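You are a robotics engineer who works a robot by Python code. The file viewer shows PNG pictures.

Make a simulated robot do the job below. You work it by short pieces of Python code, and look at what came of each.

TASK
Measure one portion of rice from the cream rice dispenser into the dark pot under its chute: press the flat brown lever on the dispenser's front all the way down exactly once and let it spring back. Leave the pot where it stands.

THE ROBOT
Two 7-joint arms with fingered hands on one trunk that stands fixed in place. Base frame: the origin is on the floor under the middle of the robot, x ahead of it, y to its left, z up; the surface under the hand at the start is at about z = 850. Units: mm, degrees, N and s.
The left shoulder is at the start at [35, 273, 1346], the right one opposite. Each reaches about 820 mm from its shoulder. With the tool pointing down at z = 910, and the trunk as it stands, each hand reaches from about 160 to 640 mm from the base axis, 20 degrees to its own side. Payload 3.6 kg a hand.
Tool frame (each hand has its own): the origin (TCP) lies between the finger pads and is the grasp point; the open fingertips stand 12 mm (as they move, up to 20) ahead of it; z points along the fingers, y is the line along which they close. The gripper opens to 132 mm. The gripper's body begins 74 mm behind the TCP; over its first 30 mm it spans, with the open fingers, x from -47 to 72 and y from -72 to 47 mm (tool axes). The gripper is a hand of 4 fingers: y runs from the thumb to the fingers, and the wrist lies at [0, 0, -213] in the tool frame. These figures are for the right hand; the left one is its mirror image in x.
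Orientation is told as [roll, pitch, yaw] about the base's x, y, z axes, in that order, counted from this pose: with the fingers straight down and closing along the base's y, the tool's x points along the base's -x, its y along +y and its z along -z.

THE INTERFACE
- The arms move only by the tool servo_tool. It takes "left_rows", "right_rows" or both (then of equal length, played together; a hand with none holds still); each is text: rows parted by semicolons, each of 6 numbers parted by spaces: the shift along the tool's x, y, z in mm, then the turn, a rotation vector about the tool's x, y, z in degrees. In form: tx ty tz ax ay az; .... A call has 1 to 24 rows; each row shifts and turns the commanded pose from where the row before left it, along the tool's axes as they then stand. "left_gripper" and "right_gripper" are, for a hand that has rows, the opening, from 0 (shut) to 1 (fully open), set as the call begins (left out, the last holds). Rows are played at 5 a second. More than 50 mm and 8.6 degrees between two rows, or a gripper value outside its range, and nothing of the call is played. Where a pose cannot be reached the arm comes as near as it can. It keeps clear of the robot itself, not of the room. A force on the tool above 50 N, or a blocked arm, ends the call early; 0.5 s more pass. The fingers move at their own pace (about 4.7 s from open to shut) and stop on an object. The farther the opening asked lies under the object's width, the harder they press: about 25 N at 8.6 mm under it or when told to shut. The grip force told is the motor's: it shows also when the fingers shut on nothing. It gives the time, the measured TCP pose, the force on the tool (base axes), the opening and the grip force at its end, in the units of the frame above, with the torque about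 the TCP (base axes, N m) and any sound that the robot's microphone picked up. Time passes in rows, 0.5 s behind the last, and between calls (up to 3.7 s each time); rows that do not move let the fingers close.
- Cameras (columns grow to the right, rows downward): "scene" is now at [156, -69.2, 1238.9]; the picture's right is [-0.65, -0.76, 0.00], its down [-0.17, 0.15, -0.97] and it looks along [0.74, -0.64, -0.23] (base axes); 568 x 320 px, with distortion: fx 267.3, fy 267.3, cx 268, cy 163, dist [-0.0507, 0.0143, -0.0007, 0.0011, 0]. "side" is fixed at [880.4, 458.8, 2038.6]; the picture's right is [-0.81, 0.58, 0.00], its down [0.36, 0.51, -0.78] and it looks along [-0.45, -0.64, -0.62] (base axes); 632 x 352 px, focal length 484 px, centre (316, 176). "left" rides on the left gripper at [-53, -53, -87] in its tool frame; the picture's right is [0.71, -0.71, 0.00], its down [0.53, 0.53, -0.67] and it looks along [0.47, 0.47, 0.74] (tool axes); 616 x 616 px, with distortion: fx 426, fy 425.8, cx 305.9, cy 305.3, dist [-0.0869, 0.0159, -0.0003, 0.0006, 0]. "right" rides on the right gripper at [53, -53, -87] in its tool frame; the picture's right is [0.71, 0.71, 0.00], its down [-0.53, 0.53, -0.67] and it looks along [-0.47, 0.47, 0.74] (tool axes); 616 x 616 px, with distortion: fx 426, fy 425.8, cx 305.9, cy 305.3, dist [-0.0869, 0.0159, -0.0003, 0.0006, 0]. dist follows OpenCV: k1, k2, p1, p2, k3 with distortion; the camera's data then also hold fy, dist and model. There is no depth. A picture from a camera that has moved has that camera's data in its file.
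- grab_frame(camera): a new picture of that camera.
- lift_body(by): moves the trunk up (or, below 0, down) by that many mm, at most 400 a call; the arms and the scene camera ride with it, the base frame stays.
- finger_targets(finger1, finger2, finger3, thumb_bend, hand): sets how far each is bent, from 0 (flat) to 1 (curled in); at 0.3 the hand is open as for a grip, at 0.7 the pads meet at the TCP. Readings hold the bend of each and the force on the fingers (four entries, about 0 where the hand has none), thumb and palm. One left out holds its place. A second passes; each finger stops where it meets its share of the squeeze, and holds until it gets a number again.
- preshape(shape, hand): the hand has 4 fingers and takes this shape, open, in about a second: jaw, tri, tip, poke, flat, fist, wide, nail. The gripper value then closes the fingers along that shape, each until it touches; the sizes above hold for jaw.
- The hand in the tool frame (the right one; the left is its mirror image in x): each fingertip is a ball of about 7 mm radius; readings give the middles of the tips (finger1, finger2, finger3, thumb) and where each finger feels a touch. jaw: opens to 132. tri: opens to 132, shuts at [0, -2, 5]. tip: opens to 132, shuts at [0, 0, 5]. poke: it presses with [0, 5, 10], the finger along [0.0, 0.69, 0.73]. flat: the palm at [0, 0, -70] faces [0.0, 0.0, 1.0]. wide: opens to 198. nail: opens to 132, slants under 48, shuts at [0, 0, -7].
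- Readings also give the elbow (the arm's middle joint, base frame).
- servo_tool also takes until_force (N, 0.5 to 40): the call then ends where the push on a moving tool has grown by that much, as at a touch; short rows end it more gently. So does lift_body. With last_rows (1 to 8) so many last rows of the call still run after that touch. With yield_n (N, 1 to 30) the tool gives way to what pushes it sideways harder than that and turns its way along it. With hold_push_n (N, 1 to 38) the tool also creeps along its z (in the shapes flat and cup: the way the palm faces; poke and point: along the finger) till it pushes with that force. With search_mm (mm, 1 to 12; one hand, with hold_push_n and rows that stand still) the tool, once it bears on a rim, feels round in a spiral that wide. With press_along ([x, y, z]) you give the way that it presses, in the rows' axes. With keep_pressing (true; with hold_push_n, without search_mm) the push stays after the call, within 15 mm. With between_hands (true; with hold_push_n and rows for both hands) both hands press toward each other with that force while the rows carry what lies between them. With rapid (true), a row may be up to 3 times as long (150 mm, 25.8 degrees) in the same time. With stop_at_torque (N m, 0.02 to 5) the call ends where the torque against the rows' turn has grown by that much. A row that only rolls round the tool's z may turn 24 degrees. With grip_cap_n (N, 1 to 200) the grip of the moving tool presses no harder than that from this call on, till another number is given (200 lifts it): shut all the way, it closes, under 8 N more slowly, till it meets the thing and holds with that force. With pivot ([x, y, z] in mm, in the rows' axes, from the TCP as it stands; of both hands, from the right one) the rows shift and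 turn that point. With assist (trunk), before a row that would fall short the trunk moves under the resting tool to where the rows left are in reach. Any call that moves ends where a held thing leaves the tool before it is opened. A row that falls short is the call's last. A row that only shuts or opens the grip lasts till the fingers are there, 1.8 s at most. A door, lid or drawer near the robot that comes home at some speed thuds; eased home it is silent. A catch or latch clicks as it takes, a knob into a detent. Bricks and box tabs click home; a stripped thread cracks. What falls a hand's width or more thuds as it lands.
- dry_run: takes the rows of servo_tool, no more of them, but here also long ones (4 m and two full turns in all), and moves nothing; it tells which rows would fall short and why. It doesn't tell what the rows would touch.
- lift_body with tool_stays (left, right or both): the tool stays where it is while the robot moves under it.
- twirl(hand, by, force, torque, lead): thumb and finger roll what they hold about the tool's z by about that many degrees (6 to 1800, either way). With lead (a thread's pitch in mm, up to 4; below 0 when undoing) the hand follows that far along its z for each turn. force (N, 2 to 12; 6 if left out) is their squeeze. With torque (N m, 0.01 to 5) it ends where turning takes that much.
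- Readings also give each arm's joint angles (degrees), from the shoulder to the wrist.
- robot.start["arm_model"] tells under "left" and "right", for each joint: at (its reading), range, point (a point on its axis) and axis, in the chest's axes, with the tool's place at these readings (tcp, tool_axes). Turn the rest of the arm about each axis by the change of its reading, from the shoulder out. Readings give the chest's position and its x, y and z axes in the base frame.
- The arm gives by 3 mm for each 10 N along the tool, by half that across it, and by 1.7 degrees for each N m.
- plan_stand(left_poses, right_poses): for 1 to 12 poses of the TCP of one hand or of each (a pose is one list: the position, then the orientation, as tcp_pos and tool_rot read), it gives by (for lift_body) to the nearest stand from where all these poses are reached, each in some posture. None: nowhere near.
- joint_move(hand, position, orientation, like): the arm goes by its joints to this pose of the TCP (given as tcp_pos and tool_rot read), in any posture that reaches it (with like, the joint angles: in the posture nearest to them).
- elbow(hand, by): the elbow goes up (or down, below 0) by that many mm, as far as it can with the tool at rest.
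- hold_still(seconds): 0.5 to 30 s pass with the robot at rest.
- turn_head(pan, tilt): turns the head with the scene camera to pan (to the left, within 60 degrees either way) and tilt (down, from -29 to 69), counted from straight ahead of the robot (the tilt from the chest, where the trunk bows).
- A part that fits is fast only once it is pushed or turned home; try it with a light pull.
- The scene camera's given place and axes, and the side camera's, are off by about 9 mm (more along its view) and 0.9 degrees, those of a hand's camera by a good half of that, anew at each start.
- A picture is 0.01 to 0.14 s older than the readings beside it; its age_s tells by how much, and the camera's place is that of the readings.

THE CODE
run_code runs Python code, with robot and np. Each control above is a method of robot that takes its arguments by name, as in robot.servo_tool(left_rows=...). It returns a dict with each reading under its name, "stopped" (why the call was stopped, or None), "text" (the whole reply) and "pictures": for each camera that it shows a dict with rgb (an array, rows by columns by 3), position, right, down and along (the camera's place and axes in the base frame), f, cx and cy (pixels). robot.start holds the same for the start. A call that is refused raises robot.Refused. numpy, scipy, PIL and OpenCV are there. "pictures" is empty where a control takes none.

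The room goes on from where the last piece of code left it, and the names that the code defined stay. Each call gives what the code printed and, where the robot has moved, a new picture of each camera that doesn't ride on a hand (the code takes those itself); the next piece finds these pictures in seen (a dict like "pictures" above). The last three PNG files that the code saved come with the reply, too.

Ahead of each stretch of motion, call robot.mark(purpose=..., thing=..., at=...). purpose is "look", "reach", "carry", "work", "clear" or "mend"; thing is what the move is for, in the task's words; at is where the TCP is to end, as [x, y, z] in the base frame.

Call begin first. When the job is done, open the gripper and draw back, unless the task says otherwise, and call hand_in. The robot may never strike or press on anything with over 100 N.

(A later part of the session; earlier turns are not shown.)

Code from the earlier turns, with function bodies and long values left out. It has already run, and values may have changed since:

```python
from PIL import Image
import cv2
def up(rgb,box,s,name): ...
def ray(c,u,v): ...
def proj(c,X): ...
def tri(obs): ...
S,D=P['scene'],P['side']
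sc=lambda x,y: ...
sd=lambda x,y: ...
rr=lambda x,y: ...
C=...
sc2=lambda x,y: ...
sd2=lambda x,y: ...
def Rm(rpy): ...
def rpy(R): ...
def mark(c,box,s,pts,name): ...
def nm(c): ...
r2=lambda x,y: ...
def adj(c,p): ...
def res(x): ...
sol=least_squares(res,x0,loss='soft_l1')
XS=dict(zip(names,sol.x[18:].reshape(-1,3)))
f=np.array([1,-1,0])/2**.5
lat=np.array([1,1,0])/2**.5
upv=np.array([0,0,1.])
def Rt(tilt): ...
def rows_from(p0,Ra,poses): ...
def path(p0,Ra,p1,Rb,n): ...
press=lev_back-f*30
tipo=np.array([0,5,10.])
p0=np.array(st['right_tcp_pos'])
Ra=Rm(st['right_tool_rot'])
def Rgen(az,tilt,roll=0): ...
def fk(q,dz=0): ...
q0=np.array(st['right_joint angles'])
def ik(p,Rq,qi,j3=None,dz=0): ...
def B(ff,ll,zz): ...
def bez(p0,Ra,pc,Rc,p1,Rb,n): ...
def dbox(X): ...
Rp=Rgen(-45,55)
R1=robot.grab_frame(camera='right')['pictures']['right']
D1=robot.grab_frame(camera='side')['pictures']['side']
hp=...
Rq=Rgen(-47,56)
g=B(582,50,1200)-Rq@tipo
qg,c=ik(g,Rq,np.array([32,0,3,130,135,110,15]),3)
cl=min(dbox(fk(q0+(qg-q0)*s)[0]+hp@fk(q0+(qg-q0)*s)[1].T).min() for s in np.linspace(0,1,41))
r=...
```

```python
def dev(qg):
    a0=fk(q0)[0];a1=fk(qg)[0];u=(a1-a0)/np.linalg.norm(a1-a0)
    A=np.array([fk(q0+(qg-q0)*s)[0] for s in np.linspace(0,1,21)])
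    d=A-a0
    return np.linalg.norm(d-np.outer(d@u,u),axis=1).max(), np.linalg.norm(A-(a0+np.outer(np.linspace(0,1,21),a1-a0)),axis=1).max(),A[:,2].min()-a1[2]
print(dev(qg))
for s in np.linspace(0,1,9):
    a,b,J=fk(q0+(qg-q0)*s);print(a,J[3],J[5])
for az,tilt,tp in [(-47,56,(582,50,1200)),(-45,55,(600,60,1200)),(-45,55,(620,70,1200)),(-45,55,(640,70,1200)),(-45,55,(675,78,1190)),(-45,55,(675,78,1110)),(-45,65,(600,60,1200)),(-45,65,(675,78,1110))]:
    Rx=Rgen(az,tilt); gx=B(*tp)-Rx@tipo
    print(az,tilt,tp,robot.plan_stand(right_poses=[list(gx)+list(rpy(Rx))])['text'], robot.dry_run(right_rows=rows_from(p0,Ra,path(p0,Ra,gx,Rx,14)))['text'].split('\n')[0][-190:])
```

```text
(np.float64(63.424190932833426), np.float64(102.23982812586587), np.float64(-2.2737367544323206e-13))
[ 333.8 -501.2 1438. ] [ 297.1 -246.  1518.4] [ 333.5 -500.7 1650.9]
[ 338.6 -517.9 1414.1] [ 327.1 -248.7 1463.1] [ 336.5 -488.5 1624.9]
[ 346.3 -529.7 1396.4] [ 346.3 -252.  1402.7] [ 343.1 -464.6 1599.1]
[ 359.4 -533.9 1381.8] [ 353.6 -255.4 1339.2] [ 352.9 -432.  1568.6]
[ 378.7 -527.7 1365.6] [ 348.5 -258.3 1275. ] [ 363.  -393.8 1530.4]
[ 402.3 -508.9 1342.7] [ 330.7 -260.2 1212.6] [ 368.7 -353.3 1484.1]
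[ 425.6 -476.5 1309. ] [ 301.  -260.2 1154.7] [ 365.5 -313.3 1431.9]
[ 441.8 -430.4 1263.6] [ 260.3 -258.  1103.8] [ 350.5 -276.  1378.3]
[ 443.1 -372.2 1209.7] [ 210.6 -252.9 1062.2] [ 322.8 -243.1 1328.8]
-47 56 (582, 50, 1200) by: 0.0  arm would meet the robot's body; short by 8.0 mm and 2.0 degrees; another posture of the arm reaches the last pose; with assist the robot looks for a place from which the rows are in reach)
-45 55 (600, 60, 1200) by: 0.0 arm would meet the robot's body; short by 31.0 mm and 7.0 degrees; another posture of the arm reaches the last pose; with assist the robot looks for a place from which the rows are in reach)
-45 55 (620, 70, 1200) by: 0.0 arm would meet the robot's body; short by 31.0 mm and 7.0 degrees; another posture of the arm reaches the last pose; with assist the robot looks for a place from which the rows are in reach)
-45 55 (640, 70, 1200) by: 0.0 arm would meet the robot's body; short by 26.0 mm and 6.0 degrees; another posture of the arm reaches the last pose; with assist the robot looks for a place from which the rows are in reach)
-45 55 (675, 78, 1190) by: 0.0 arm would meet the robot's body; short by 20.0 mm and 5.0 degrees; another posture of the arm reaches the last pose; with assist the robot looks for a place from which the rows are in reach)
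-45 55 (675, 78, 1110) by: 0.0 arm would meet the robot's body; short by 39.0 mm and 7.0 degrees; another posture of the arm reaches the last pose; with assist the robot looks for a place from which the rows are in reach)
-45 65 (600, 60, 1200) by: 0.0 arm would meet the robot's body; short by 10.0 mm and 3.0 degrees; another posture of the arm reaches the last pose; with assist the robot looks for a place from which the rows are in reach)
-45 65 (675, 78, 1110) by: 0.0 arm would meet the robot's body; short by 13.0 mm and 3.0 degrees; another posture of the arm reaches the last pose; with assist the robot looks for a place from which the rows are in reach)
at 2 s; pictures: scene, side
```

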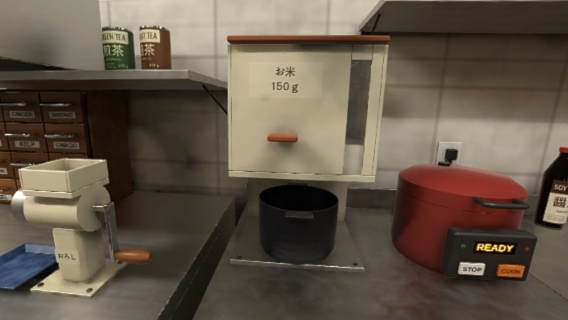

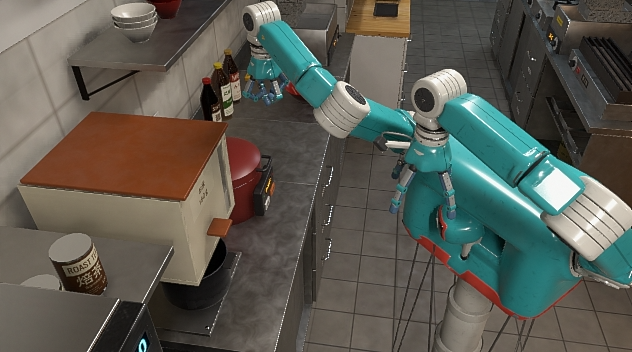

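```python
def sim(ps,qi):
    out=[];q=qi.copy()
    for p,Rx in ps:
        q,c=ik(p,Rx,q);out.append(q)
    return out
for az,tilt,row in [(-45,35,9),(-45,55,8),(-35,55,8),(-25,45,9),(-15,35,11),(-15,45,10),(0,45,15),(0,35,16)]:
    Rx=Rgen(az,tilt); gx=press+upv*30-Rx@tipo
    qs=sim(path(p0,Ra,gx,Rx,14)+[(gx-upv*45,Rx),(gx-upv*90,Rx)],q0)
    for k in (row-2,row-1): print(az,tilt,k+1,qs[k],fk(qs[k])[2][3],fk(qs[k])[2][5])
for (az,tilt,pc,Rc,row) in [(-45,45,B(600,-115,1220),Rgen(0,40),13),(-45,45,B(600,-115,1150),Rgen(0,10),13),(-20,55,B(600,-115,1150),Rgen(0,10),14),(-30,65,B(620,-50,1220),Rgen(0,70),11)]:
    Rx=Rgen(az,tilt); gx=press+upv*30-Rx@tipo
    qs=sim(bez(p0,Ra,pc,Rc,gx,Rx,18),q0)
    for k in (row-2,row-1): print(az,tilt,k+1,qs[k],fk(qs[k])[2][3],fk(qs[k])[2][5])
```

```text
-45 35 8 [110.   -9.9  93.7 103.5  83.5  87.4 -11.1] [ 314.  -134.1 1399.4] [ 410.6 -389.8 1494.4]
-45 35 9 [107.4 -13.6  95.  104.6  88.6  82.7 -13.4] [ 310.8 -121.1 1378. ] [ 421.5 -374.  1465.2]
-45 55 7 [110.4 -12.7  89.1 110.   83.3  85.1  -9.9] [ 306.8 -120.  1397. ] [ 378.7 -377.  1509.1]
-45 55 8 [106.6 -18.6  90.  113.4  90.4  78.5 -12.3] [ 299.1  -99.8 1366.1] [ 385.9 -354.8 1472.1]
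-35 55 7 [111.8 -12.   90.6 112.   85.9  85.  -16.5] [ 305.9 -121.3 1404.7] [ 367.6 -384.4 1508.6]
-35 55 8 [108.2 -17.6  91.9 115.8  94.4  79.  -21.2] [ 299.6 -102.1 1374.9] [ 372.2 -365.1 1471.5]
-25 45 8 [111.6 -12.1  95.4 112.2  92.4  83.6 -28.3] [ 307.  -121.8 1401.2] [ 376.1 -390.6 1483.6]
-25 45 9 [108.6 -15.9  97.1 114.6 100.8  79.5 -34.6] [ 304.  -109.6 1377.9] [ 381.2 -378.9 1450.8]
-15 35 10 [109.6 -11.5 102.7 109.5 102.4  81.6 -47.9] [ 312.8 -128.  1389.2] [ 401.1 -399.4 1437.5]
-15 35 11 [107.4 -12.9 104.1 109.6 108.1  79.8 -53.8] [ 313.4 -125.1 1375.3] [ 407.4 -396.  1414.8]
-15 45 9 [110.2 -13.5  99.4 115.7 103.7  81.6 -44.4] [ 307.1 -118.1 1389.8] [ 371.5 -393.7 1450.2]
-15 45 10 [107.2 -15.8 101.2 117.  112.4  79.5 -51.9] [ 306.7 -112.3 1369.5] [ 376.  -388.7 1420.1]
0 45 14 [103.  -10.8 109.3 114.5 131.5  86.2 -85.4] [ 323.7 -141.6 1354.8] [ 382.3 -425.1 1359.1]
0 45 15 [ 98.7 -12.2 112.6 114.6 137.5  84.  -87.8] [ 324.3 -141.9 1329. ] [ 382.3 -425.1 1314.1]
0 35 15 [102.4  -9.4 113.1 107.7 122.7  81.  -82.3] [ 327.2 -148.9 1352.4] [ 412.6 -425.1 1338.5]
0 35 16 [ 98.2 -10.5 116.  107.2 128.2  78.3 -84.4] [ 328.1 -150.3 1327.3] [ 412.6 -425.1 1293.5]
-45 45 12 [110.9 -14.9 108.  129.  115.6  75.2 -66.6] [ 303.8 -111.2 1385.5] [ 318.9 -400.  1397.2]
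-45 45 13 [109.6 -18.2 109.  127.3 118.   71.  -62.2] [ 297.6  -98.6 1371.5] [ 335.8 -385.2 1385.1]
-45 45 12 [110.9 -11.9 110.8 120.2 102.1  73.5 -59.9] [ 310.5 -124.4 1391. ] [ 357.9 -410.  1393.5]
-45 45 13 [110.1 -15.2 111.5 119.8 105.8  70.  -56.5] [ 304.7 -111.1 1379.5] [ 367.9 -393.5 1383.1]
-20 55 13 [111.7 -10.1 115.7 125.  117.8  76.  -81.7] [ 313.2 -131.4 1396.2] [ 334.  -419.  1370.6]
-20 55 14 [111.  -12.7 117.  125.1 124.2  73.9 -81.8] [ 309.2 -120.7 1386.6] [ 339.8 -407.3 1359.2]
-30 65 10 [104.2 -16.3 104.9 140.4 140.   87.1 -75.3] [ 309.6 -114.7 1352. ] [ 264.6 -400.  1371.4]
-30 65 11 [101.3 -19.2 107.  139.9 147.8  85.  -76.8] [ 304.8 -106.4 1331.3] [ 273.1 -393.5 1348.9]
at 2 s; pictures: none, as the robot has not moved
```

```python
def clear(qg,n=13):
    o=[]
    for s in np.linspace(0,1,n):
        a,b,J=fk(q0+(qg-q0)*s);o.append(dbox(a+hp@b.T).min())
    return min(o)
out=[]
import itertools
for az,tilt,ff,ll,zz in itertools.product([-45,-55,-65],[60,70,78],[580,600,620],[-20,30,70],[1200,1240]):
    Rx=Rgen(az,tilt); gx=B(ff,ll,zz)-Rx@tipo
    for j3 in [-8,0]:
        qx,c=ik(gx,Rx,np.array([32,8,j3,130,135,100,20]),j3)
        if c<0.1 and qx[1]>4 and qx[5]<108 and qx[3]<136:
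            out.append((clear(qx),az,tilt,ff,ll,zz,qx))
out.sort(key=lambda o:-o[0])
for o in out[:25]: print('%.0f'%o[0],*o[1:],fk(o[-1])[2][3])
print(fk(np.zeros(7))[2])
```

```text
58 -65 78 580 -20 1240 [ 23.7   6.1  -8.  135.6 111.1 104.8  25.4] [ 177.5 -299.6 1041.2]
51 -45 70 580 70 1240 [ 30.6   5.   -8.  133.9 130.5 107.8  21.8] [ 210.2 -287.3 1060.5]
42 -55 78 600 30 1240 [ 25.5   7.   -8.  132.  121.1 100.5  27.5] [ 187.  -302.8 1046.7]
35 -55 78 620 30 1240 [ 26.8  13.4  -8.  129.6 126.8 103.   31.8] [ 195.7 -336.1 1056.7]
35 -65 78 620 30 1240 [ 30.7   9.2  -8.  121.8 115.7 105.   33.8] [ 212.8 -310.1 1063.9]
34 -45 78 600 70 1240 [ 25.4   5.3  -8.  132.  128.6  95.3  25.9] [ 185.9 -294.  1045.5]
33 -65 78 600 -20 1200 [ 18.    9.   -8.  131.4 115.4 101.4  35.3] [ 149.1 -319.2 1029.6]
32 -55 70 600 30 1200 [ 24.1   9.3  -8.  130.9 127.6 106.9  31.6] [ 181.2 -316.3 1044.8]
30 -55 78 620 70 1240 [ 30.3   6.1  -8.  122.4 121.1  98.5  32. ] [ 209.6 -293.6 1060.3]
29 -65 78 620 -20 1240 [ 25.2   4.8   0.  130.4 115.5  97.5  26.1] [ 185.3 -295.2 1045.2]
28 -55 70 620 30 1240 [ 31.4   5.3   0.  129.1 126.8 104.5  22.2] [ 215.1 -292.4 1064.1]
27 -45 78 620 70 1240 [ 26.8  11.9  -8.  129.6 134.   97.4  30.4] [ 195.4 -328.2 1055. ]
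25 -45 70 600 70 1200 [ 24.2   7.4  -8.  130.6 134.3 101.3  29.4] [ 181.  -306.3 1043.6]
24 -45 70 620 30 1240 [ 28.2  13.1   0.  135.4 142.1 106.5  22.5] [ 202.9 -336.8 1061.5]
22 -55 78 620 -20 1200 [ 15.2  21.5  -8.  135.7 133.2 102.1  39.8] [ 135.1 -386.7 1041.2]
22 -65 78 620 -20 1200 [ 19.6  15.1  -8.  128.8 121.  104.2  39. ] [ 158.9 -350.7 1040. ]
19 -65 70 620 70 1200 [ 33.2   5.4  -8.  113.4 118.6 107.9  39.7] [ 222.5 -286.9 1069.3]
18 -65 70 620 -20 1200 [ 23.7   7.1   0.  129.4 121.9 104.4  29.8] [ 178.5 -308.7 1042.5]
18 -65 78 620 30 1200 [ 24.6   6.   -8.  120.2 113.9  99.4  39.2] [ 182.  -298.4 1043.5]
18 -55 78 620 30 1200 [ 20.1   9.4  -8.  127.8 124.1  95.6  36.1] [ 160.7 -320.3 1034.9]
17 -45 70 620 30 1200 [ 22.   23.5  -8.  134.5 148.1 107.3  38.2] [ 170.9 -392.2 1060.1]
17 -55 70 620 70 1200 [ 29.2   7.9  -8.  121.3 127.6 104.3  35.4] [ 205.2 -304.4 1058.1]
14 -45 78 620 30 1200 [ 16.2  17.   -8.  134.3 137.6  94.1  36.4] [ 140.8 -363.1 1035.5]
13 -45 70 620 70 1200 [ 25.6  13.6  -8.  128.  140.  102.6  33.8] [ 189.9 -337.9 1053.5]
9 -55 78 620 -20 1200 [ 14.1   5.6  -0.  135.6 126.7  89.   28.8] [ 128.2 -307.4 1020.4]
[[  20.9 -213.9 1314.9]
 [  20.9 -281.9 1314.9]
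 [  20.8 -282.  1221.3]
 [  49.5 -282.  1002.8]
 [  20.3 -282.   910.7]
 [  19.8 -282.   714.9]
 [  19.7 -282.1  659.9]]
at 2 s; pictures: none, as the robot has not moved
```

```python
for az,tilt,tp,j3 in [(-45,75,(600,75,1255),-10),(-45,76,(600,78,1260),-12),(-45,78,(600,78,1270),-12),(-45,78,(610,78,1280),-10),(-45,80,(600,78,1260),-14),(-45,75,(595,78,1245),-11)]:
    Rx=Rgen(az,tilt); gx=B(*tp)-Rx@tipo
    qx,c=ik(gx,Rx,np.array([32,8,j3,130,135,100,20]),j3)
    print(az,tilt,tp,qx,round(c,2),'%.0f'%clear(qx,31),fk(qx)[2][3])
    for dj in (-8,8,16):
        qy,c=ik(gx,Rx,qx,j3+dj);print('     alt',qy,round(c,2),'%.0f'%clear(qy,31))
    q=qx
    for zz in (1185,1110):
        q,c=ik(B(674,78,zz)-Rp@tipo,Rp,q);print('     press',q,fk(q)[2][3])
```

```text
-45 75 (600, 75, 1255) [ 31.6  12.2 -10.  131.4 134.1 106.3  27.7] 0.0 45 [ 218.2 -323.8 1069.8]
     alt [ 34.3  24.3 -16.9 131.6 142.6 115.   38.4] 0.71 54
     alt [ 30.1  -3.   -2.  131.3 126.2  93.8  17.1] 0.0 33
     alt [ 30.6 -17.2   6.  131.3 120.9  81.1   8.7] 0.0 24
     press [ 35.4  11.3   6.7 114.9 151.  105.6  26.6] [ 235.7 -323.5 1083.7]
     press [ 25.7   8.9   4.4 112.4 150.4  95.   33.1] [ 189.5 -319.2 1050. ]
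-45 76 (600, 78, 1260) [ 32.7  15.  -12.  131.  135.2 108.1  30. ] 0.0 49 [ 223.6 -336.8 1076.6]
     alt [ 35.   25.  -17.9 131.2 142.3 115.   39.1] 2.57 57
     alt [ 30.7   0.   -4.  130.9 126.9  95.8  19.2] 0.0 38
     alt [ 30.7 -14.5   4.  130.9 121.2  82.9  10.5] 0.0 26
     press [ 35.2  13.5   5.1 114.9 153.  106.7  28.8] [ 235.4 -334.5 1085.7]
     press [ 25.6  11.2   2.7 112.4 152.1  96.2  35.2] [ 189.5 -330.5 1051.8]
-45 78 (600, 78, 1270) [ 33.1  14.7 -12.  131.3 133.8 106.7  29.1] 0.0 52 [ 225.3 -334.8 1077.4]
     alt [ 35.9  26.1 -18.7 131.5 141.9 115.   39.2] 0.97 61
     alt [ 31.   -0.4  -4.  131.2 125.9  94.1  18.6] 0.0 41
     alt [ 31.  -15.    4.  131.2 120.4  81.1  10. ] 0.0 28
     press [ 35.3  12.7   5.7 114.9 152.2 106.3  28. ] [ 235.5 -330.4 1084.9]
     press [ 25.6  10.3   3.4 112.4 151.5  95.7  34.4] [ 189.5 -326.3 1051. ]
-45 78 (610, 78, 1280) [ 34.8  15.3 -10.  130.1 135.5 106.4  28.1] 0.0 48 [ 233.5 -336.8 1084.6]
     alt [ 37.6  27.6 -17.3 130.3 144.5 115.   39.3] 0.28 57
     alt [ 33.3   0.6  -2.  130.  127.5  94.5  17.6] 0.0 37
     alt [ 33.8 -13.4   6.  130.1 122.   82.2   9.1] 0.0 27
     press [ 35.3  12.5   5.8 114.9 152.1 106.2  27.8] [ 235.5 -329.4 1084.7]
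     press [ 25.6  10.1   3.5 112.4 151.3  95.6  34.2] [ 189.5 -325.3 1050.9]
-45 80 (600, 78, 1260) [ 30.4  15.8 -14.  131.2 132.8 104.2  32.3] 0.0 50 [ 212.6 -342.5 1069.6]
     alt [ 34.4  29.  -22.  131.5 142.  114.3  43.8] 0.0 60
     alt [ 27.8   0.8  -6.  131.1 125.3  91.5  22. ] 0.0 38
     alt [ 27.3 -14.2   2.  131.  120.1  78.   13.3] 0.0 24
     press [ 35.2  13.7   4.9 114.9 153.1 106.8  29. ] [ 235.3 -335.4 1085.8]
     press [ 25.6  11.4   2.6 112.4 152.2  96.2  35.4] [ 189.5 -331.4 1052. ]
-45 75 (595, 78, 1245) [ 29.9  10.6 -11.  131.3 132.4 104.9  28.4] 0.0 44 [ 209.6 -316.8 1062.5]
     alt [ 33.3  24.1 -18.7 131.5 141.7 115.   40. ] 0.06 54
     alt [ 28.1  -4.7  -3.  131.2 124.7  91.9  18.1] 0.0 32
     alt [ 28.4 -19.1   5.  131.2 119.7  78.9   9.9] 0.0 23
     press [ 35.5  10.8   7.1 114.9 150.5 105.3  26.1] [ 235.9 -320.6 1083.3]
     press [ 25.8   8.3   4.9 112.4 150.   94.7  32.5] [ 189.5 -316.3 1049.6]
at 2 s; pictures: none, as the robot has not moved
```

```python
Rq=Rgen(-45,78); g=B(605,78,1272)-Rq@tipo
qg,c=ik(g,Rq,np.array([32,8,-10,130,135,100,20]),-10)
print(qg,c,clear(qg,41))
assert c<0.5 and clear(qg,41)>40
r=robot.joint_move(hand='right',position=[float(v) for v in g],orientation=[float(v) for v in rpy(Rq)],like=[float(v) for v in qg]); print(r['text'])
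last=r
R2=robot.grab_frame(camera='right')['pictures']['right']; Image.fromarray(R2['rgb']).resize((1232,1232),Image.BICUBIC).save('a.png')
```

```text
[ 33.1  12.8 -10.  130.7 133.3 104.5  27.4] 3.625629041334638e-26 47.18488687539723
t: 12.7
left_tcp_pos: [290.8, -4.9, 1444.6]
left_tool_rot: [0.0, 0.1, 0.0]
left_contact_force: [0.3, 0.1, 0.6]
left_ft_torque: [0.03, -0.01, -0.02]
left_opening: 132.1
left_gripper_force: 0.0
left_shape: jaw
left_bend: [0.3, 0.3, 0.3, 0.3]
left_finger forces: [0.1, 0.0, 0.1, 0.0, 0.0, 0.1]
left_fingertips: [[-72.9, 0.6, 5.0], [-0.3, 73.7, 5.0], [72.9, -0.3, 4.7], [0.4, -72.7, 4.4]]
left_joint angles: [131.6, 33.4, -68.0, 82.8, -46.6, 104.7, -2.1]
left_elbow: [257.3, 270.4, 1565.2]
right_tcp_pos: [478.5, -366.4, 1277.2]
right_tool_rot: [-77.8, 0.0, 44.9]
right_contact_force: [0.2, -1.1, -0.2]
right_ft_torque: [0.0, -0.01, -0.01]
right_opening: 0.0
right_gripper_force: 0.0
right_shape: poke
right_bend: [0.77, 0.76, 0.77, 0.9]
right_finger forces: [0.1, 0.1, 0.0, 0.0, 0.0, 0.0]
right_fingertips: [[20.1, 0.0, -27.7], [0.1, 20.5, -27.1], [-18.8, -0.7, -27.4], [0.3, 0.3, 5.0]]
right_joint angles: [130.5, 53.9, -137.6, 131.6, 48.9, -97.0, -33.6]
right_elbow: [248.3, -390.0, 1544.1]
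trunk travel left (down, up): [-590.0, 86.0]
chest position: [1.9, 0.5, 1313.6]
chest axes: [[1.0, 0.0001, -0.0026], [-0.0001, 1.0, 0.0001], [0.0026, -0.0001, 1.0]]
head pan, tilt: [-40.9, 13.0]
at 13 s; pictures: scene, side, a.png
```

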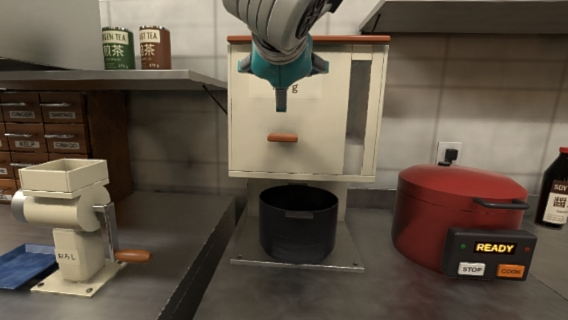

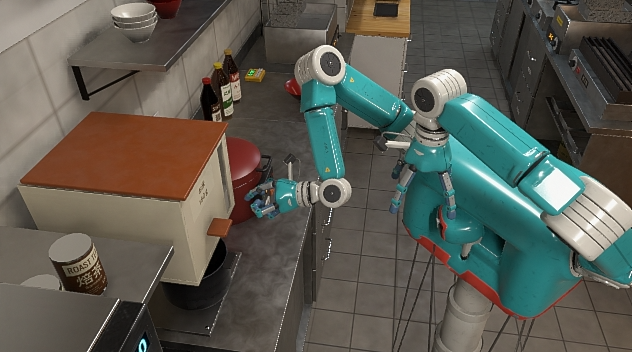

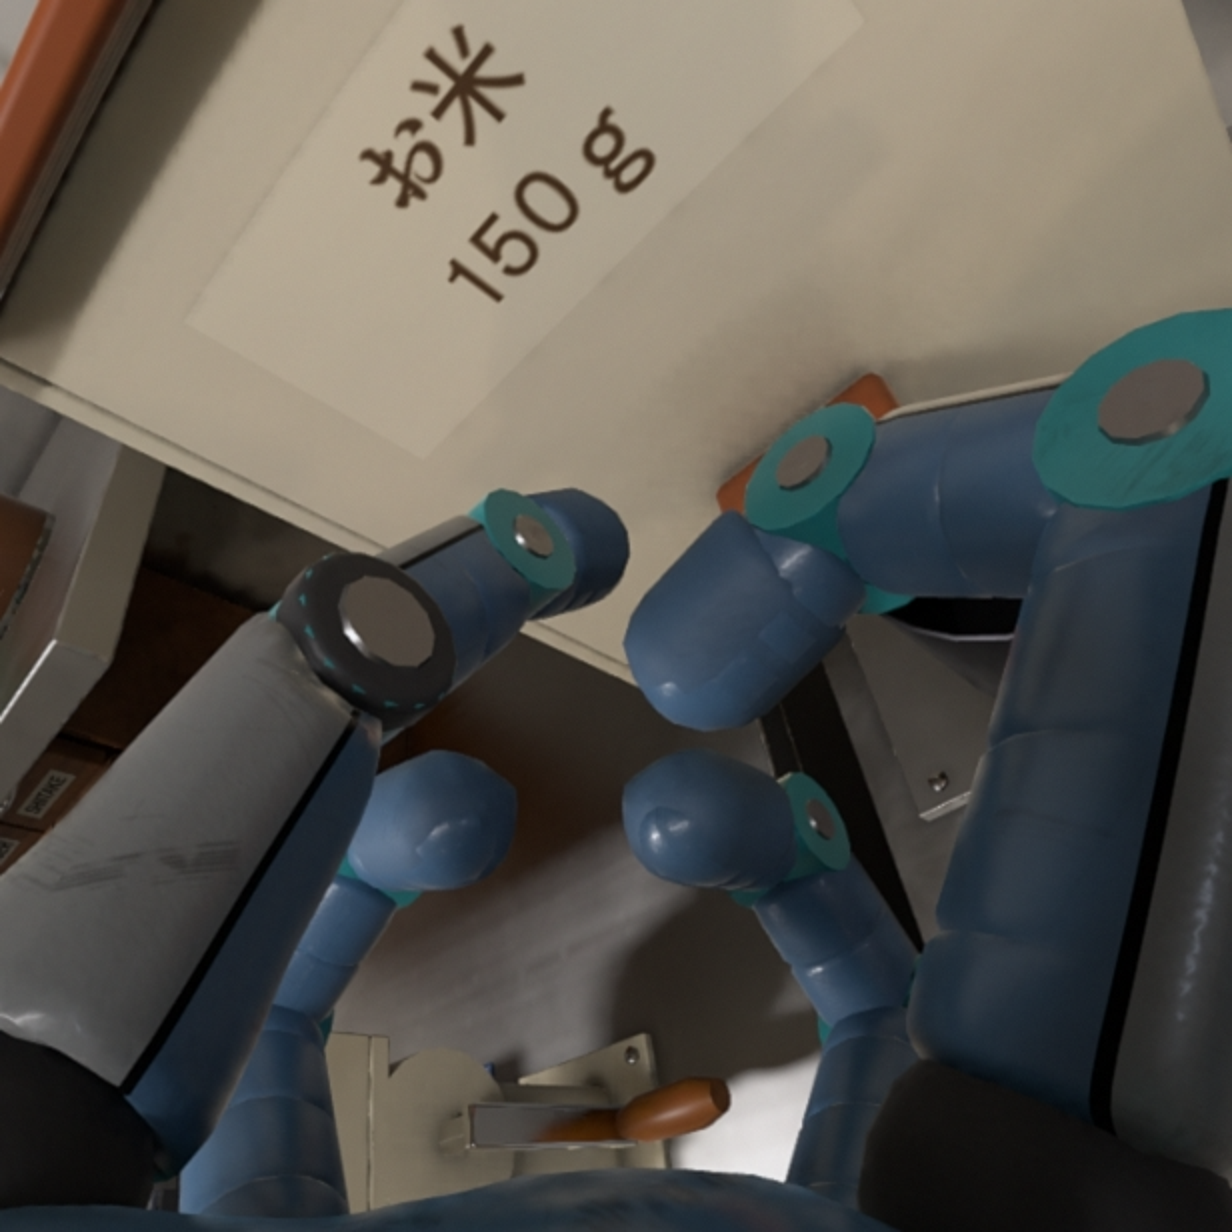

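```python
q1=np.array(last['right_joint angles']);print(last['stopped'],clear(q1,61))
for s in np.linspace(0,1,11):
    a,b,J=fk(q0+(q1-q0)*s);print(np.array([a@f,a@lat,a[2]]))
S2,D2=seen['scene'],seen['side']
d=np.abs(cv2.GaussianBlur(S2['rgb'],(3,3),0).astype(int)-cv2.GaussianBlur(S['rgb'],(3,3),0).astype(int)).clip(0,63).astype(np.uint8)*4
Image.fromarray(d).resize((1136,640)).save('a.png')
p1=np.array(last['right_tcp_pos']);R1m=Rm(last['right_tool_rot'])
T1=p1+np.array(last['right_fingertips'])@R1m.T
mark(adj(D2,sol.x[6:12]),(195,160,315,250),9,np.vstack([T1]+[XS[k] for k in C]),'b.png')
# carry the hand camera correction along with the tool
def hand_adj(c,Rnow,x): 
    M=Rnow@Ra.T
    return adj(c,np.concatenate([M@x[:3],M@x[3:]]))
mark(hand_adj(R2,R1m,sol.x[12:18]),(300,150,560,430),4,np.array([XS[k] for k in XS]),'c.png')
print(proj(adj(S2,sol.x[:6]),p1+np.array([[0,67,-30]])@R1m.T))
```

```text
None 105.1291563509709
[ 590.5 -118.4 1438. ]
[ 575.7 -262.7 1548.8]
[ 457.4 -363.6 1684.8]
[ 263.  -364.4 1794.2]
[  65.2 -245.6 1833.7]
[ -53.4  -40.8 1786.7]
[ -42.8  174.8 1669.1]
[  90.5  319.4 1520.2]
[ 289.9  342.5 1385.7]
[ 478.5  246.  1300.9]
[ 596.6   79.1 1279.4]
[[280.4 112.5]]
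at 13 s; pictures: a.png, b.png, c.png
```

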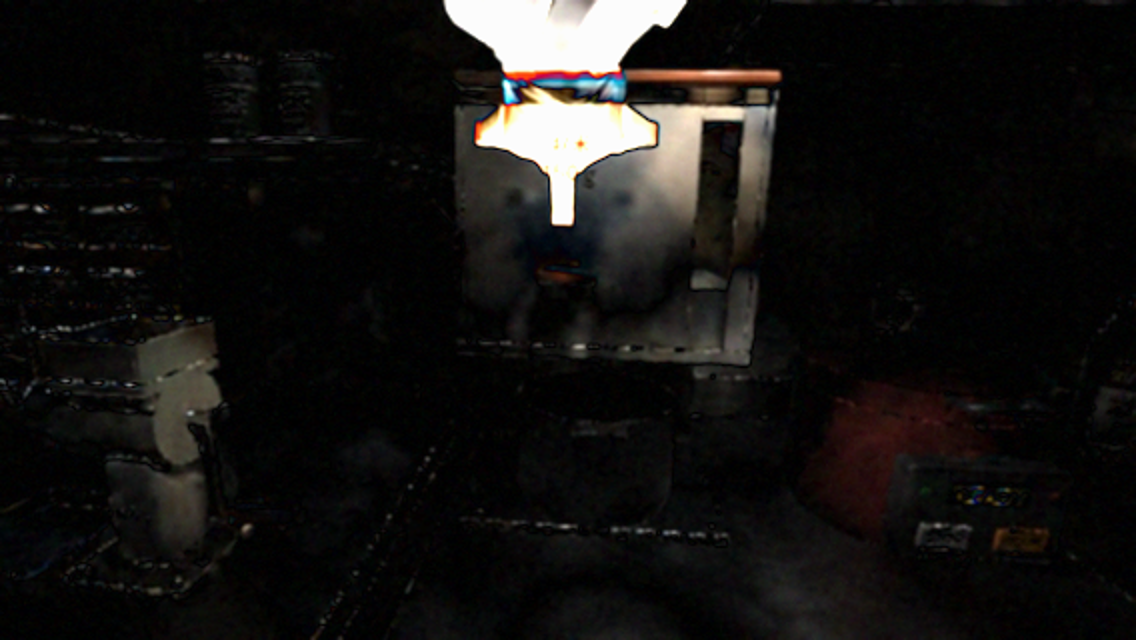

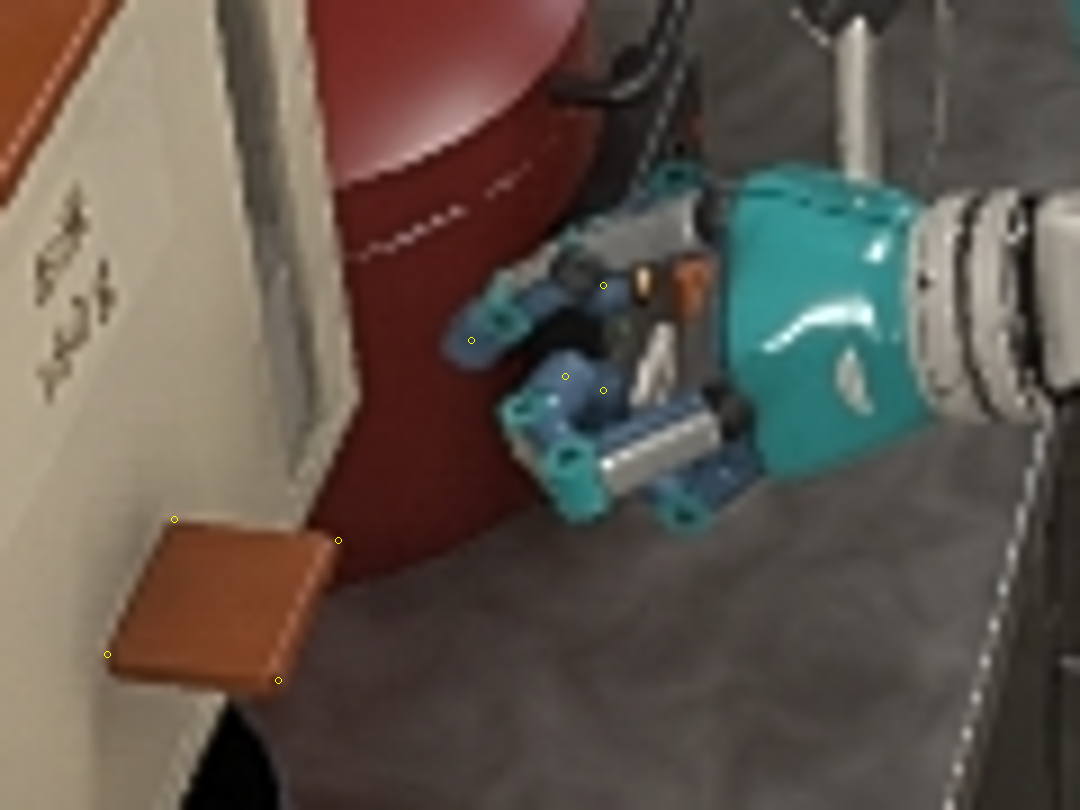

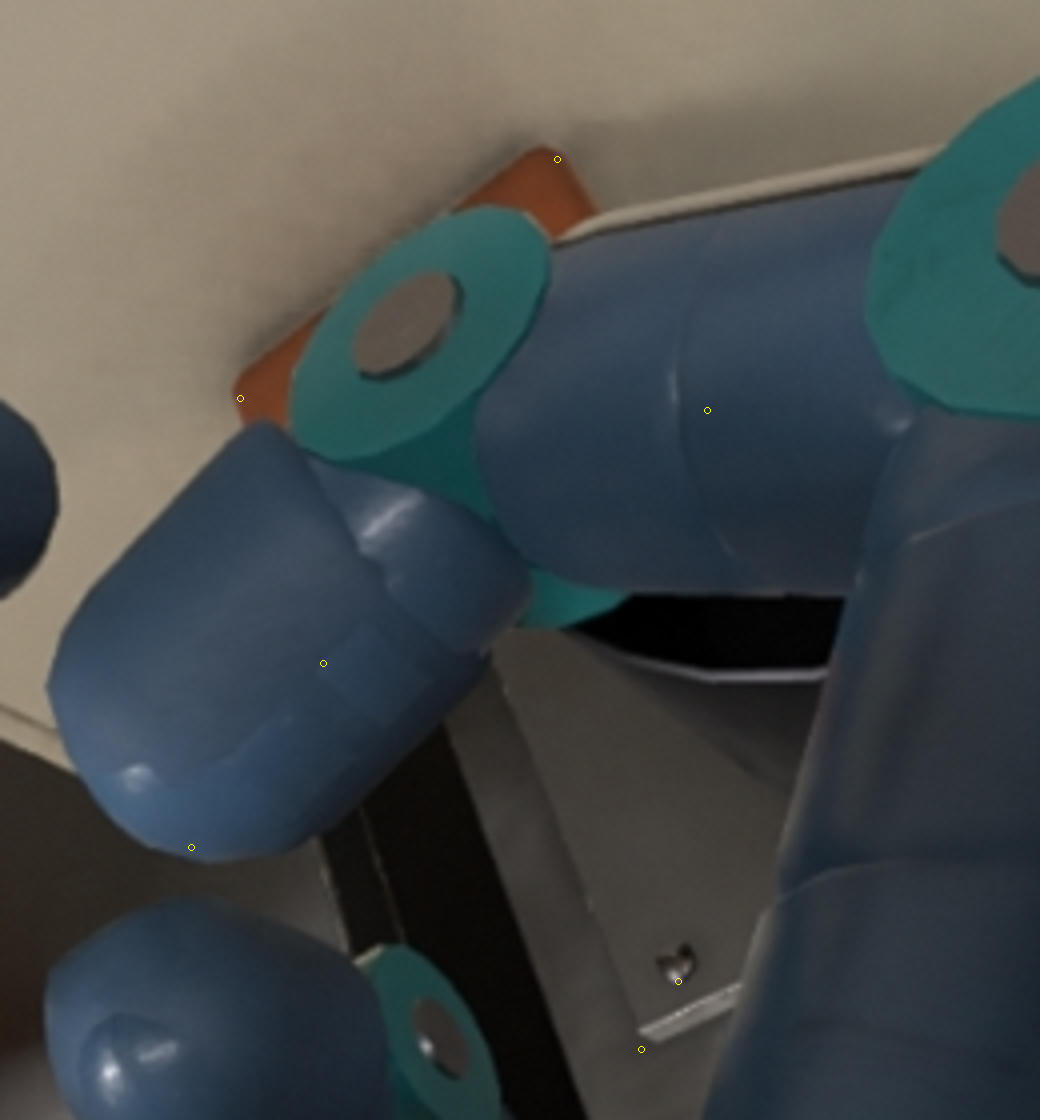

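```python
Rp=Rgen(-45,44); tc=np.array([0.3,1,5.])
pre=B(679,78.5,1168+7+10)-Rp@tc
ps=bez(p1,R1m,B(668,78.5,1250),Rgen(-45,54),pre,Rp,10)
dr=robot.dry_run(right_rows=rows_from(p1,R1m,ps+[(pre-upv*20*k,Rp) for k in range(1,6)]));print(dr['text'])
if 'would fall short: row' not in dr['text']:
    robot.mark(purpose='reach',thing='flat brown lever',at=[float(v) for v in pre])
    last=robot.servo_tool(right_rows=rows_from(p1,R1m,ps))
    def show(r):
        p=np.array(r['right_tcp_pos']);T=p+Rm(r['right_tool_rot'])@np.array(r['right_fingertips'][3]);F=np.array(r['right_contact_force'])
        print('thumb f,lat,z',np.array([T@f,T@lat,T[2]]),'F f,lat,z',np.array([F@f,F@lat,F[2]]),'stopped',r['stopped'])
        print('\n'.join(l for l in r['text'].split('\n') if not l.startswith(('left','chest','trunk','head'))))
    show(last)
    def views():
        Rn=robot.grab_frame(camera='right')['pictures']['right'];Dn=robot.grab_frame(camera='side')['pictures']['side'];Sn=robot.grab_frame(camera='scene')['pictures']['scene']
        L=np.array([XS[k] for k in C])
        mark(hand_adj(Rn,Rm(last['right_tool_rot']),sol.x[12:18]),(0,0,616,616),2,L,'a.png')
        mark(adj(Dn,sol.x[6:12]),(180,170,290,280),9,L,'b.png')
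        mark(adj(Sn,sol.x[:6]),(220,80,390,280),5,L,'c.png')
        return Rn,Dn,Sn
    V3=views()
```

```text
every row is in reach
right fingertips at the last pose, as now bent (base frame): [[505.0, -424.0, 1111.0], [509.0, -400.0, 1097.0], [533.0, -396.0, 1111.0], [535.0, -425.0, 1088.0]]
thumb f,lat,z [ 678.7   77.8 1186. ] F f,lat,z [-0.3 -0.6  0.3] stopped None
t: 15.8
right_tcp_pos: [532.8, -422.4, 1189.8]
right_tool_rot: [-44.0, 0.1, 45.1]
right_contact_force: [-0.6, -0.2, 0.3]
right_ft_torque: [0.01, 0.02, 0.02]
right_opening: 0.0
right_gripper_force: 0.0
right_shape: poke
right_bend: [0.77, 0.76, 0.77, 0.9]
right_finger forces: [0.1, 0.0, 0.1, 0.0, 0.0, 0.0]
right_fingertips: [[20.1, 0.0, -27.7], [0.1, 20.5, -27.1], [-18.8, -0.7, -27.4], [0.3, 0.3, 5.0]]
right_joint angles: [113.0, 72.4, -120.9, 110.4, 63.2, -70.8, -68.9]
right_elbow: [226.1, -485.1, 1474.2]
right joints allow a turn about the tool's z of: [250.0, -110.0]
at 16 s; pictures: scene, side, a.png, b.png, c.png
```

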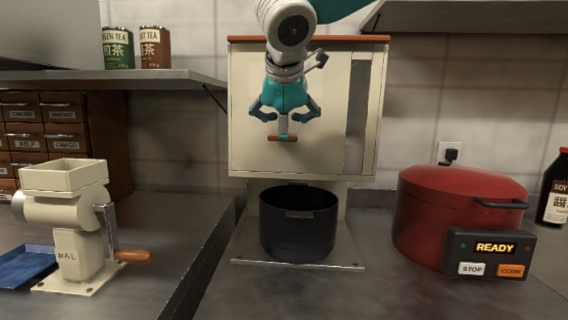

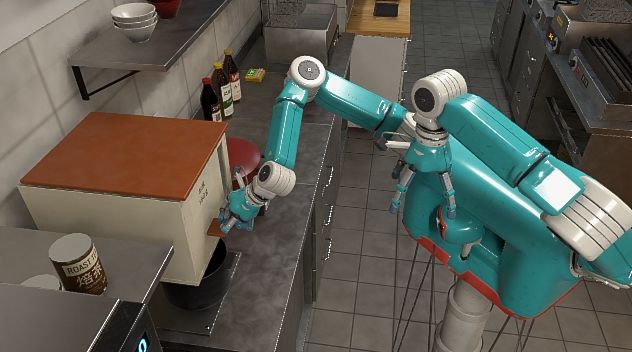

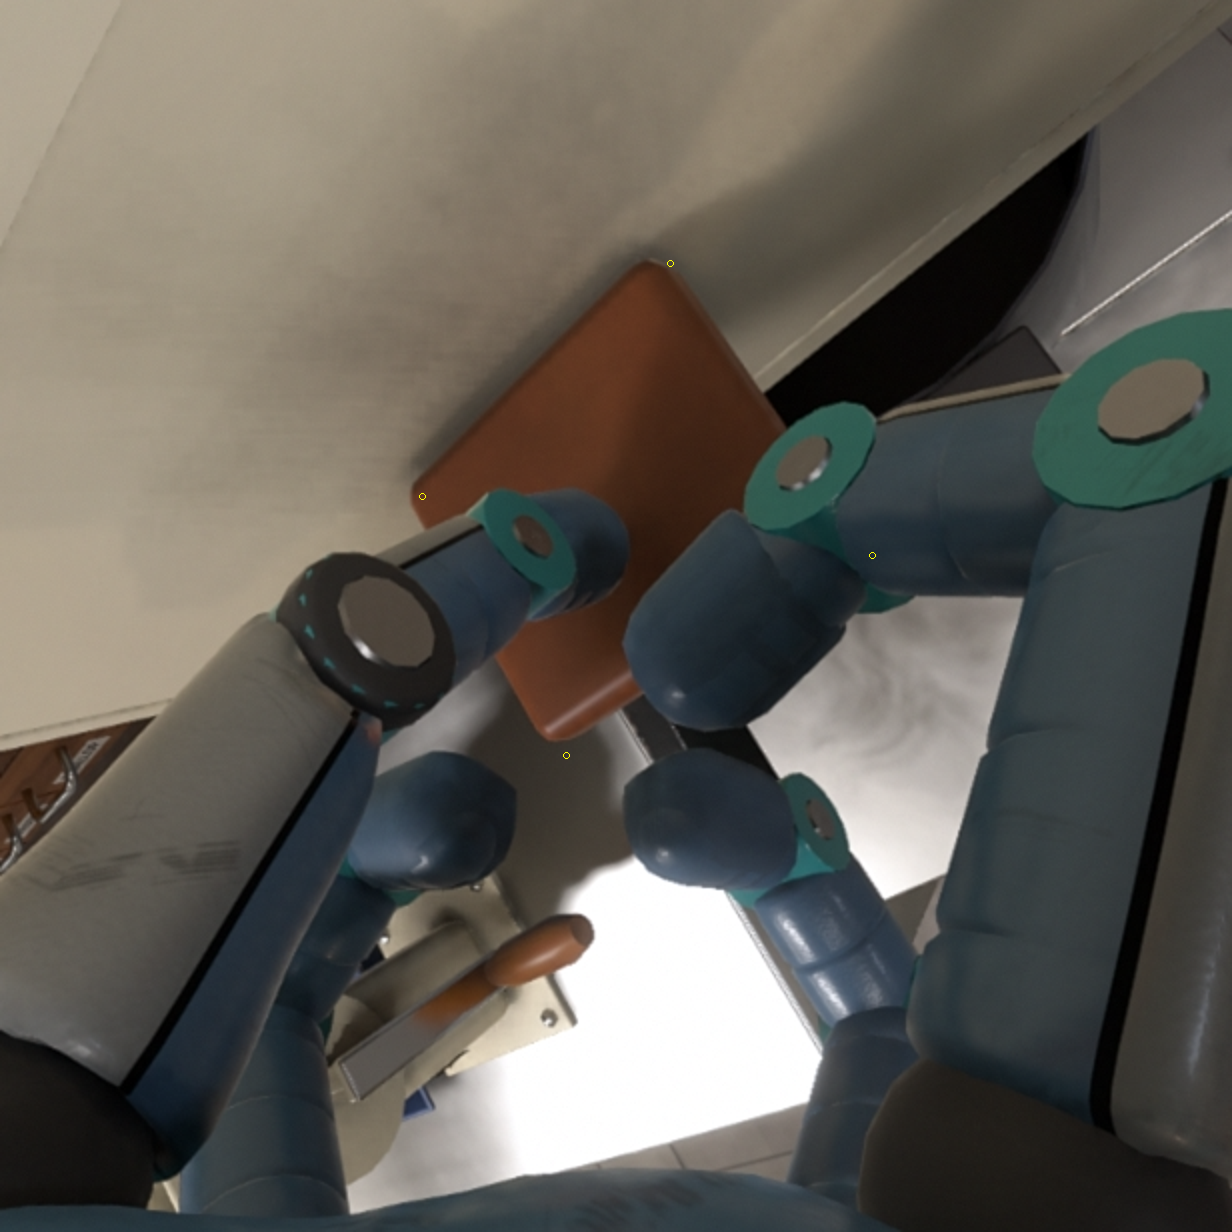

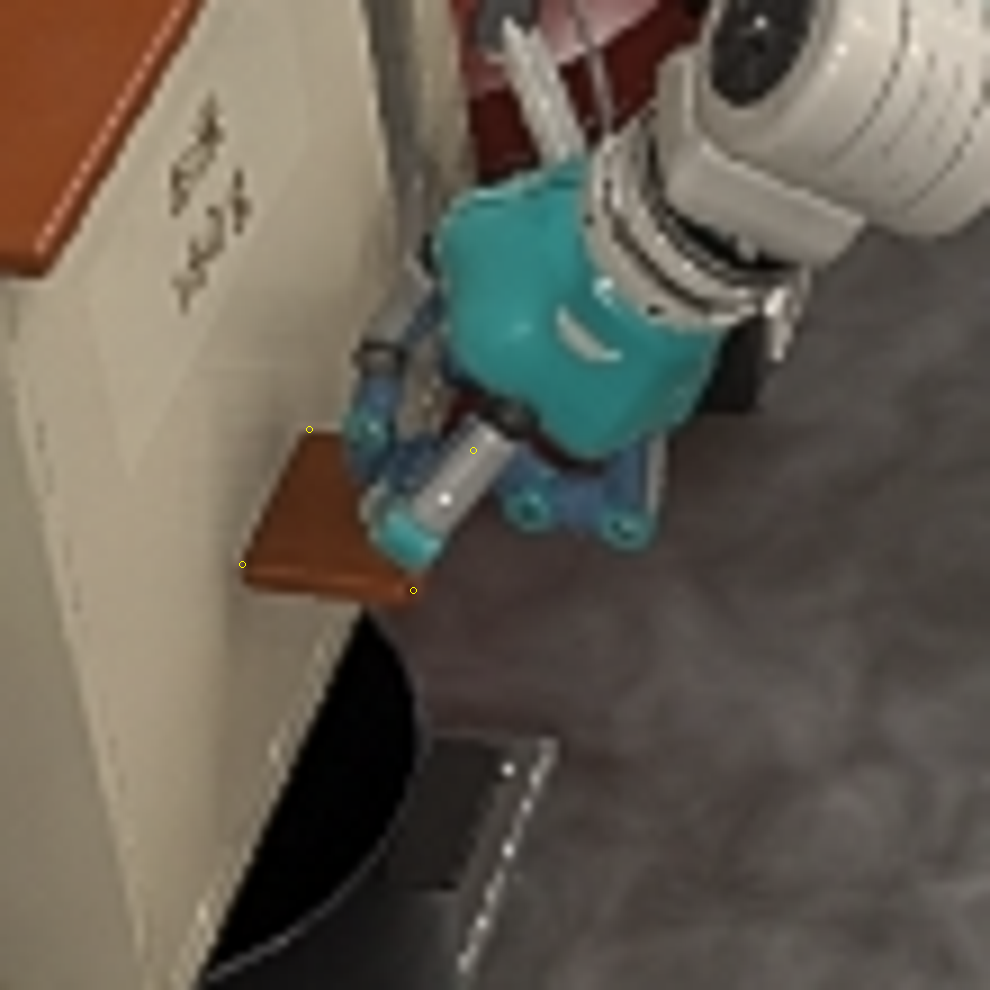

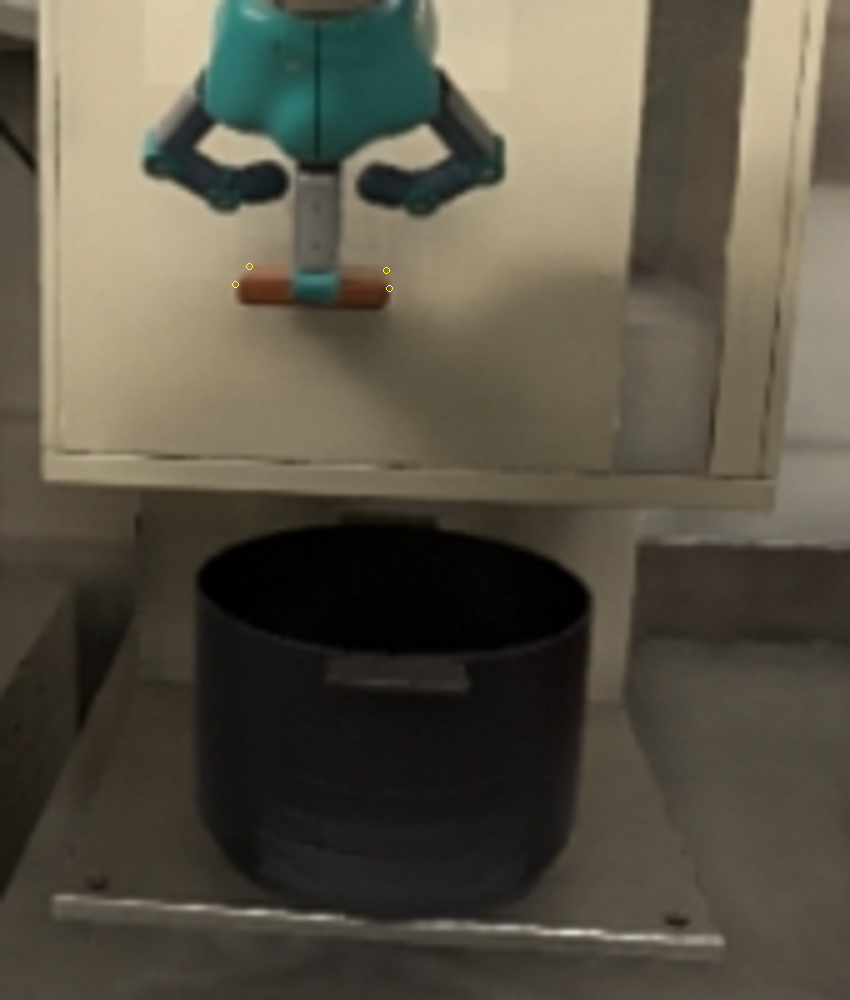

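```python
def steps(vs): return '; '.join(' '.join('%.3f'%x for x in list(Rp.T@v)+[0,0,0]) for v in vs)
robot.mark(purpose='work',thing='flat brown lever',at=[float(v) for v in pre-upv*50])
last=robot.servo_tool(right_rows=steps([B(1,0,-4.5)]*2+[B(0,0,-4.5)]*4),until_force=20)
show(last);V4=views()
```

```text
thumb f,lat,z [ 682.8   77.8 1163.9] F f,lat,z [-0.1 -0.7  3.1] stopped None
t: 17.4
right_tcp_pos: [534.8, -424.1, 1166.8]
right_tool_rot: [-44.1, 0.0, 45.1]
right_contact_force: [-0.6, -0.4, 3.1]
right_ft_torque: [-0.03, -0.04, 0.01]
right_opening: 0.0
right_gripper_force: 0.1
right_shape: poke
right_bend: [0.77, 0.76, 0.77, 0.88]
right_finger forces: [0.0, 0.1, 0.0, 0.0, 3.8, 0.1]
right_fingertips: [[20.1, 0.0, -27.7], [0.1, 20.5, -27.1], [-18.8, -0.7, -27.4], [0.5, -1.4, 5.4]]
right_touch: [-, -, -, [0.0, -0.4, 11.8]]
right_joint angles: [109.8, 71.0, -121.1, 110.2, 60.2, -69.6, -65.9]
right_elbow: [238.2, -485.9, 1459.9]
right joints allow a turn about the tool's z of: [250.0, -110.0]
at 17 s; pictures: scene, side, a.png, b.png, c.png
```

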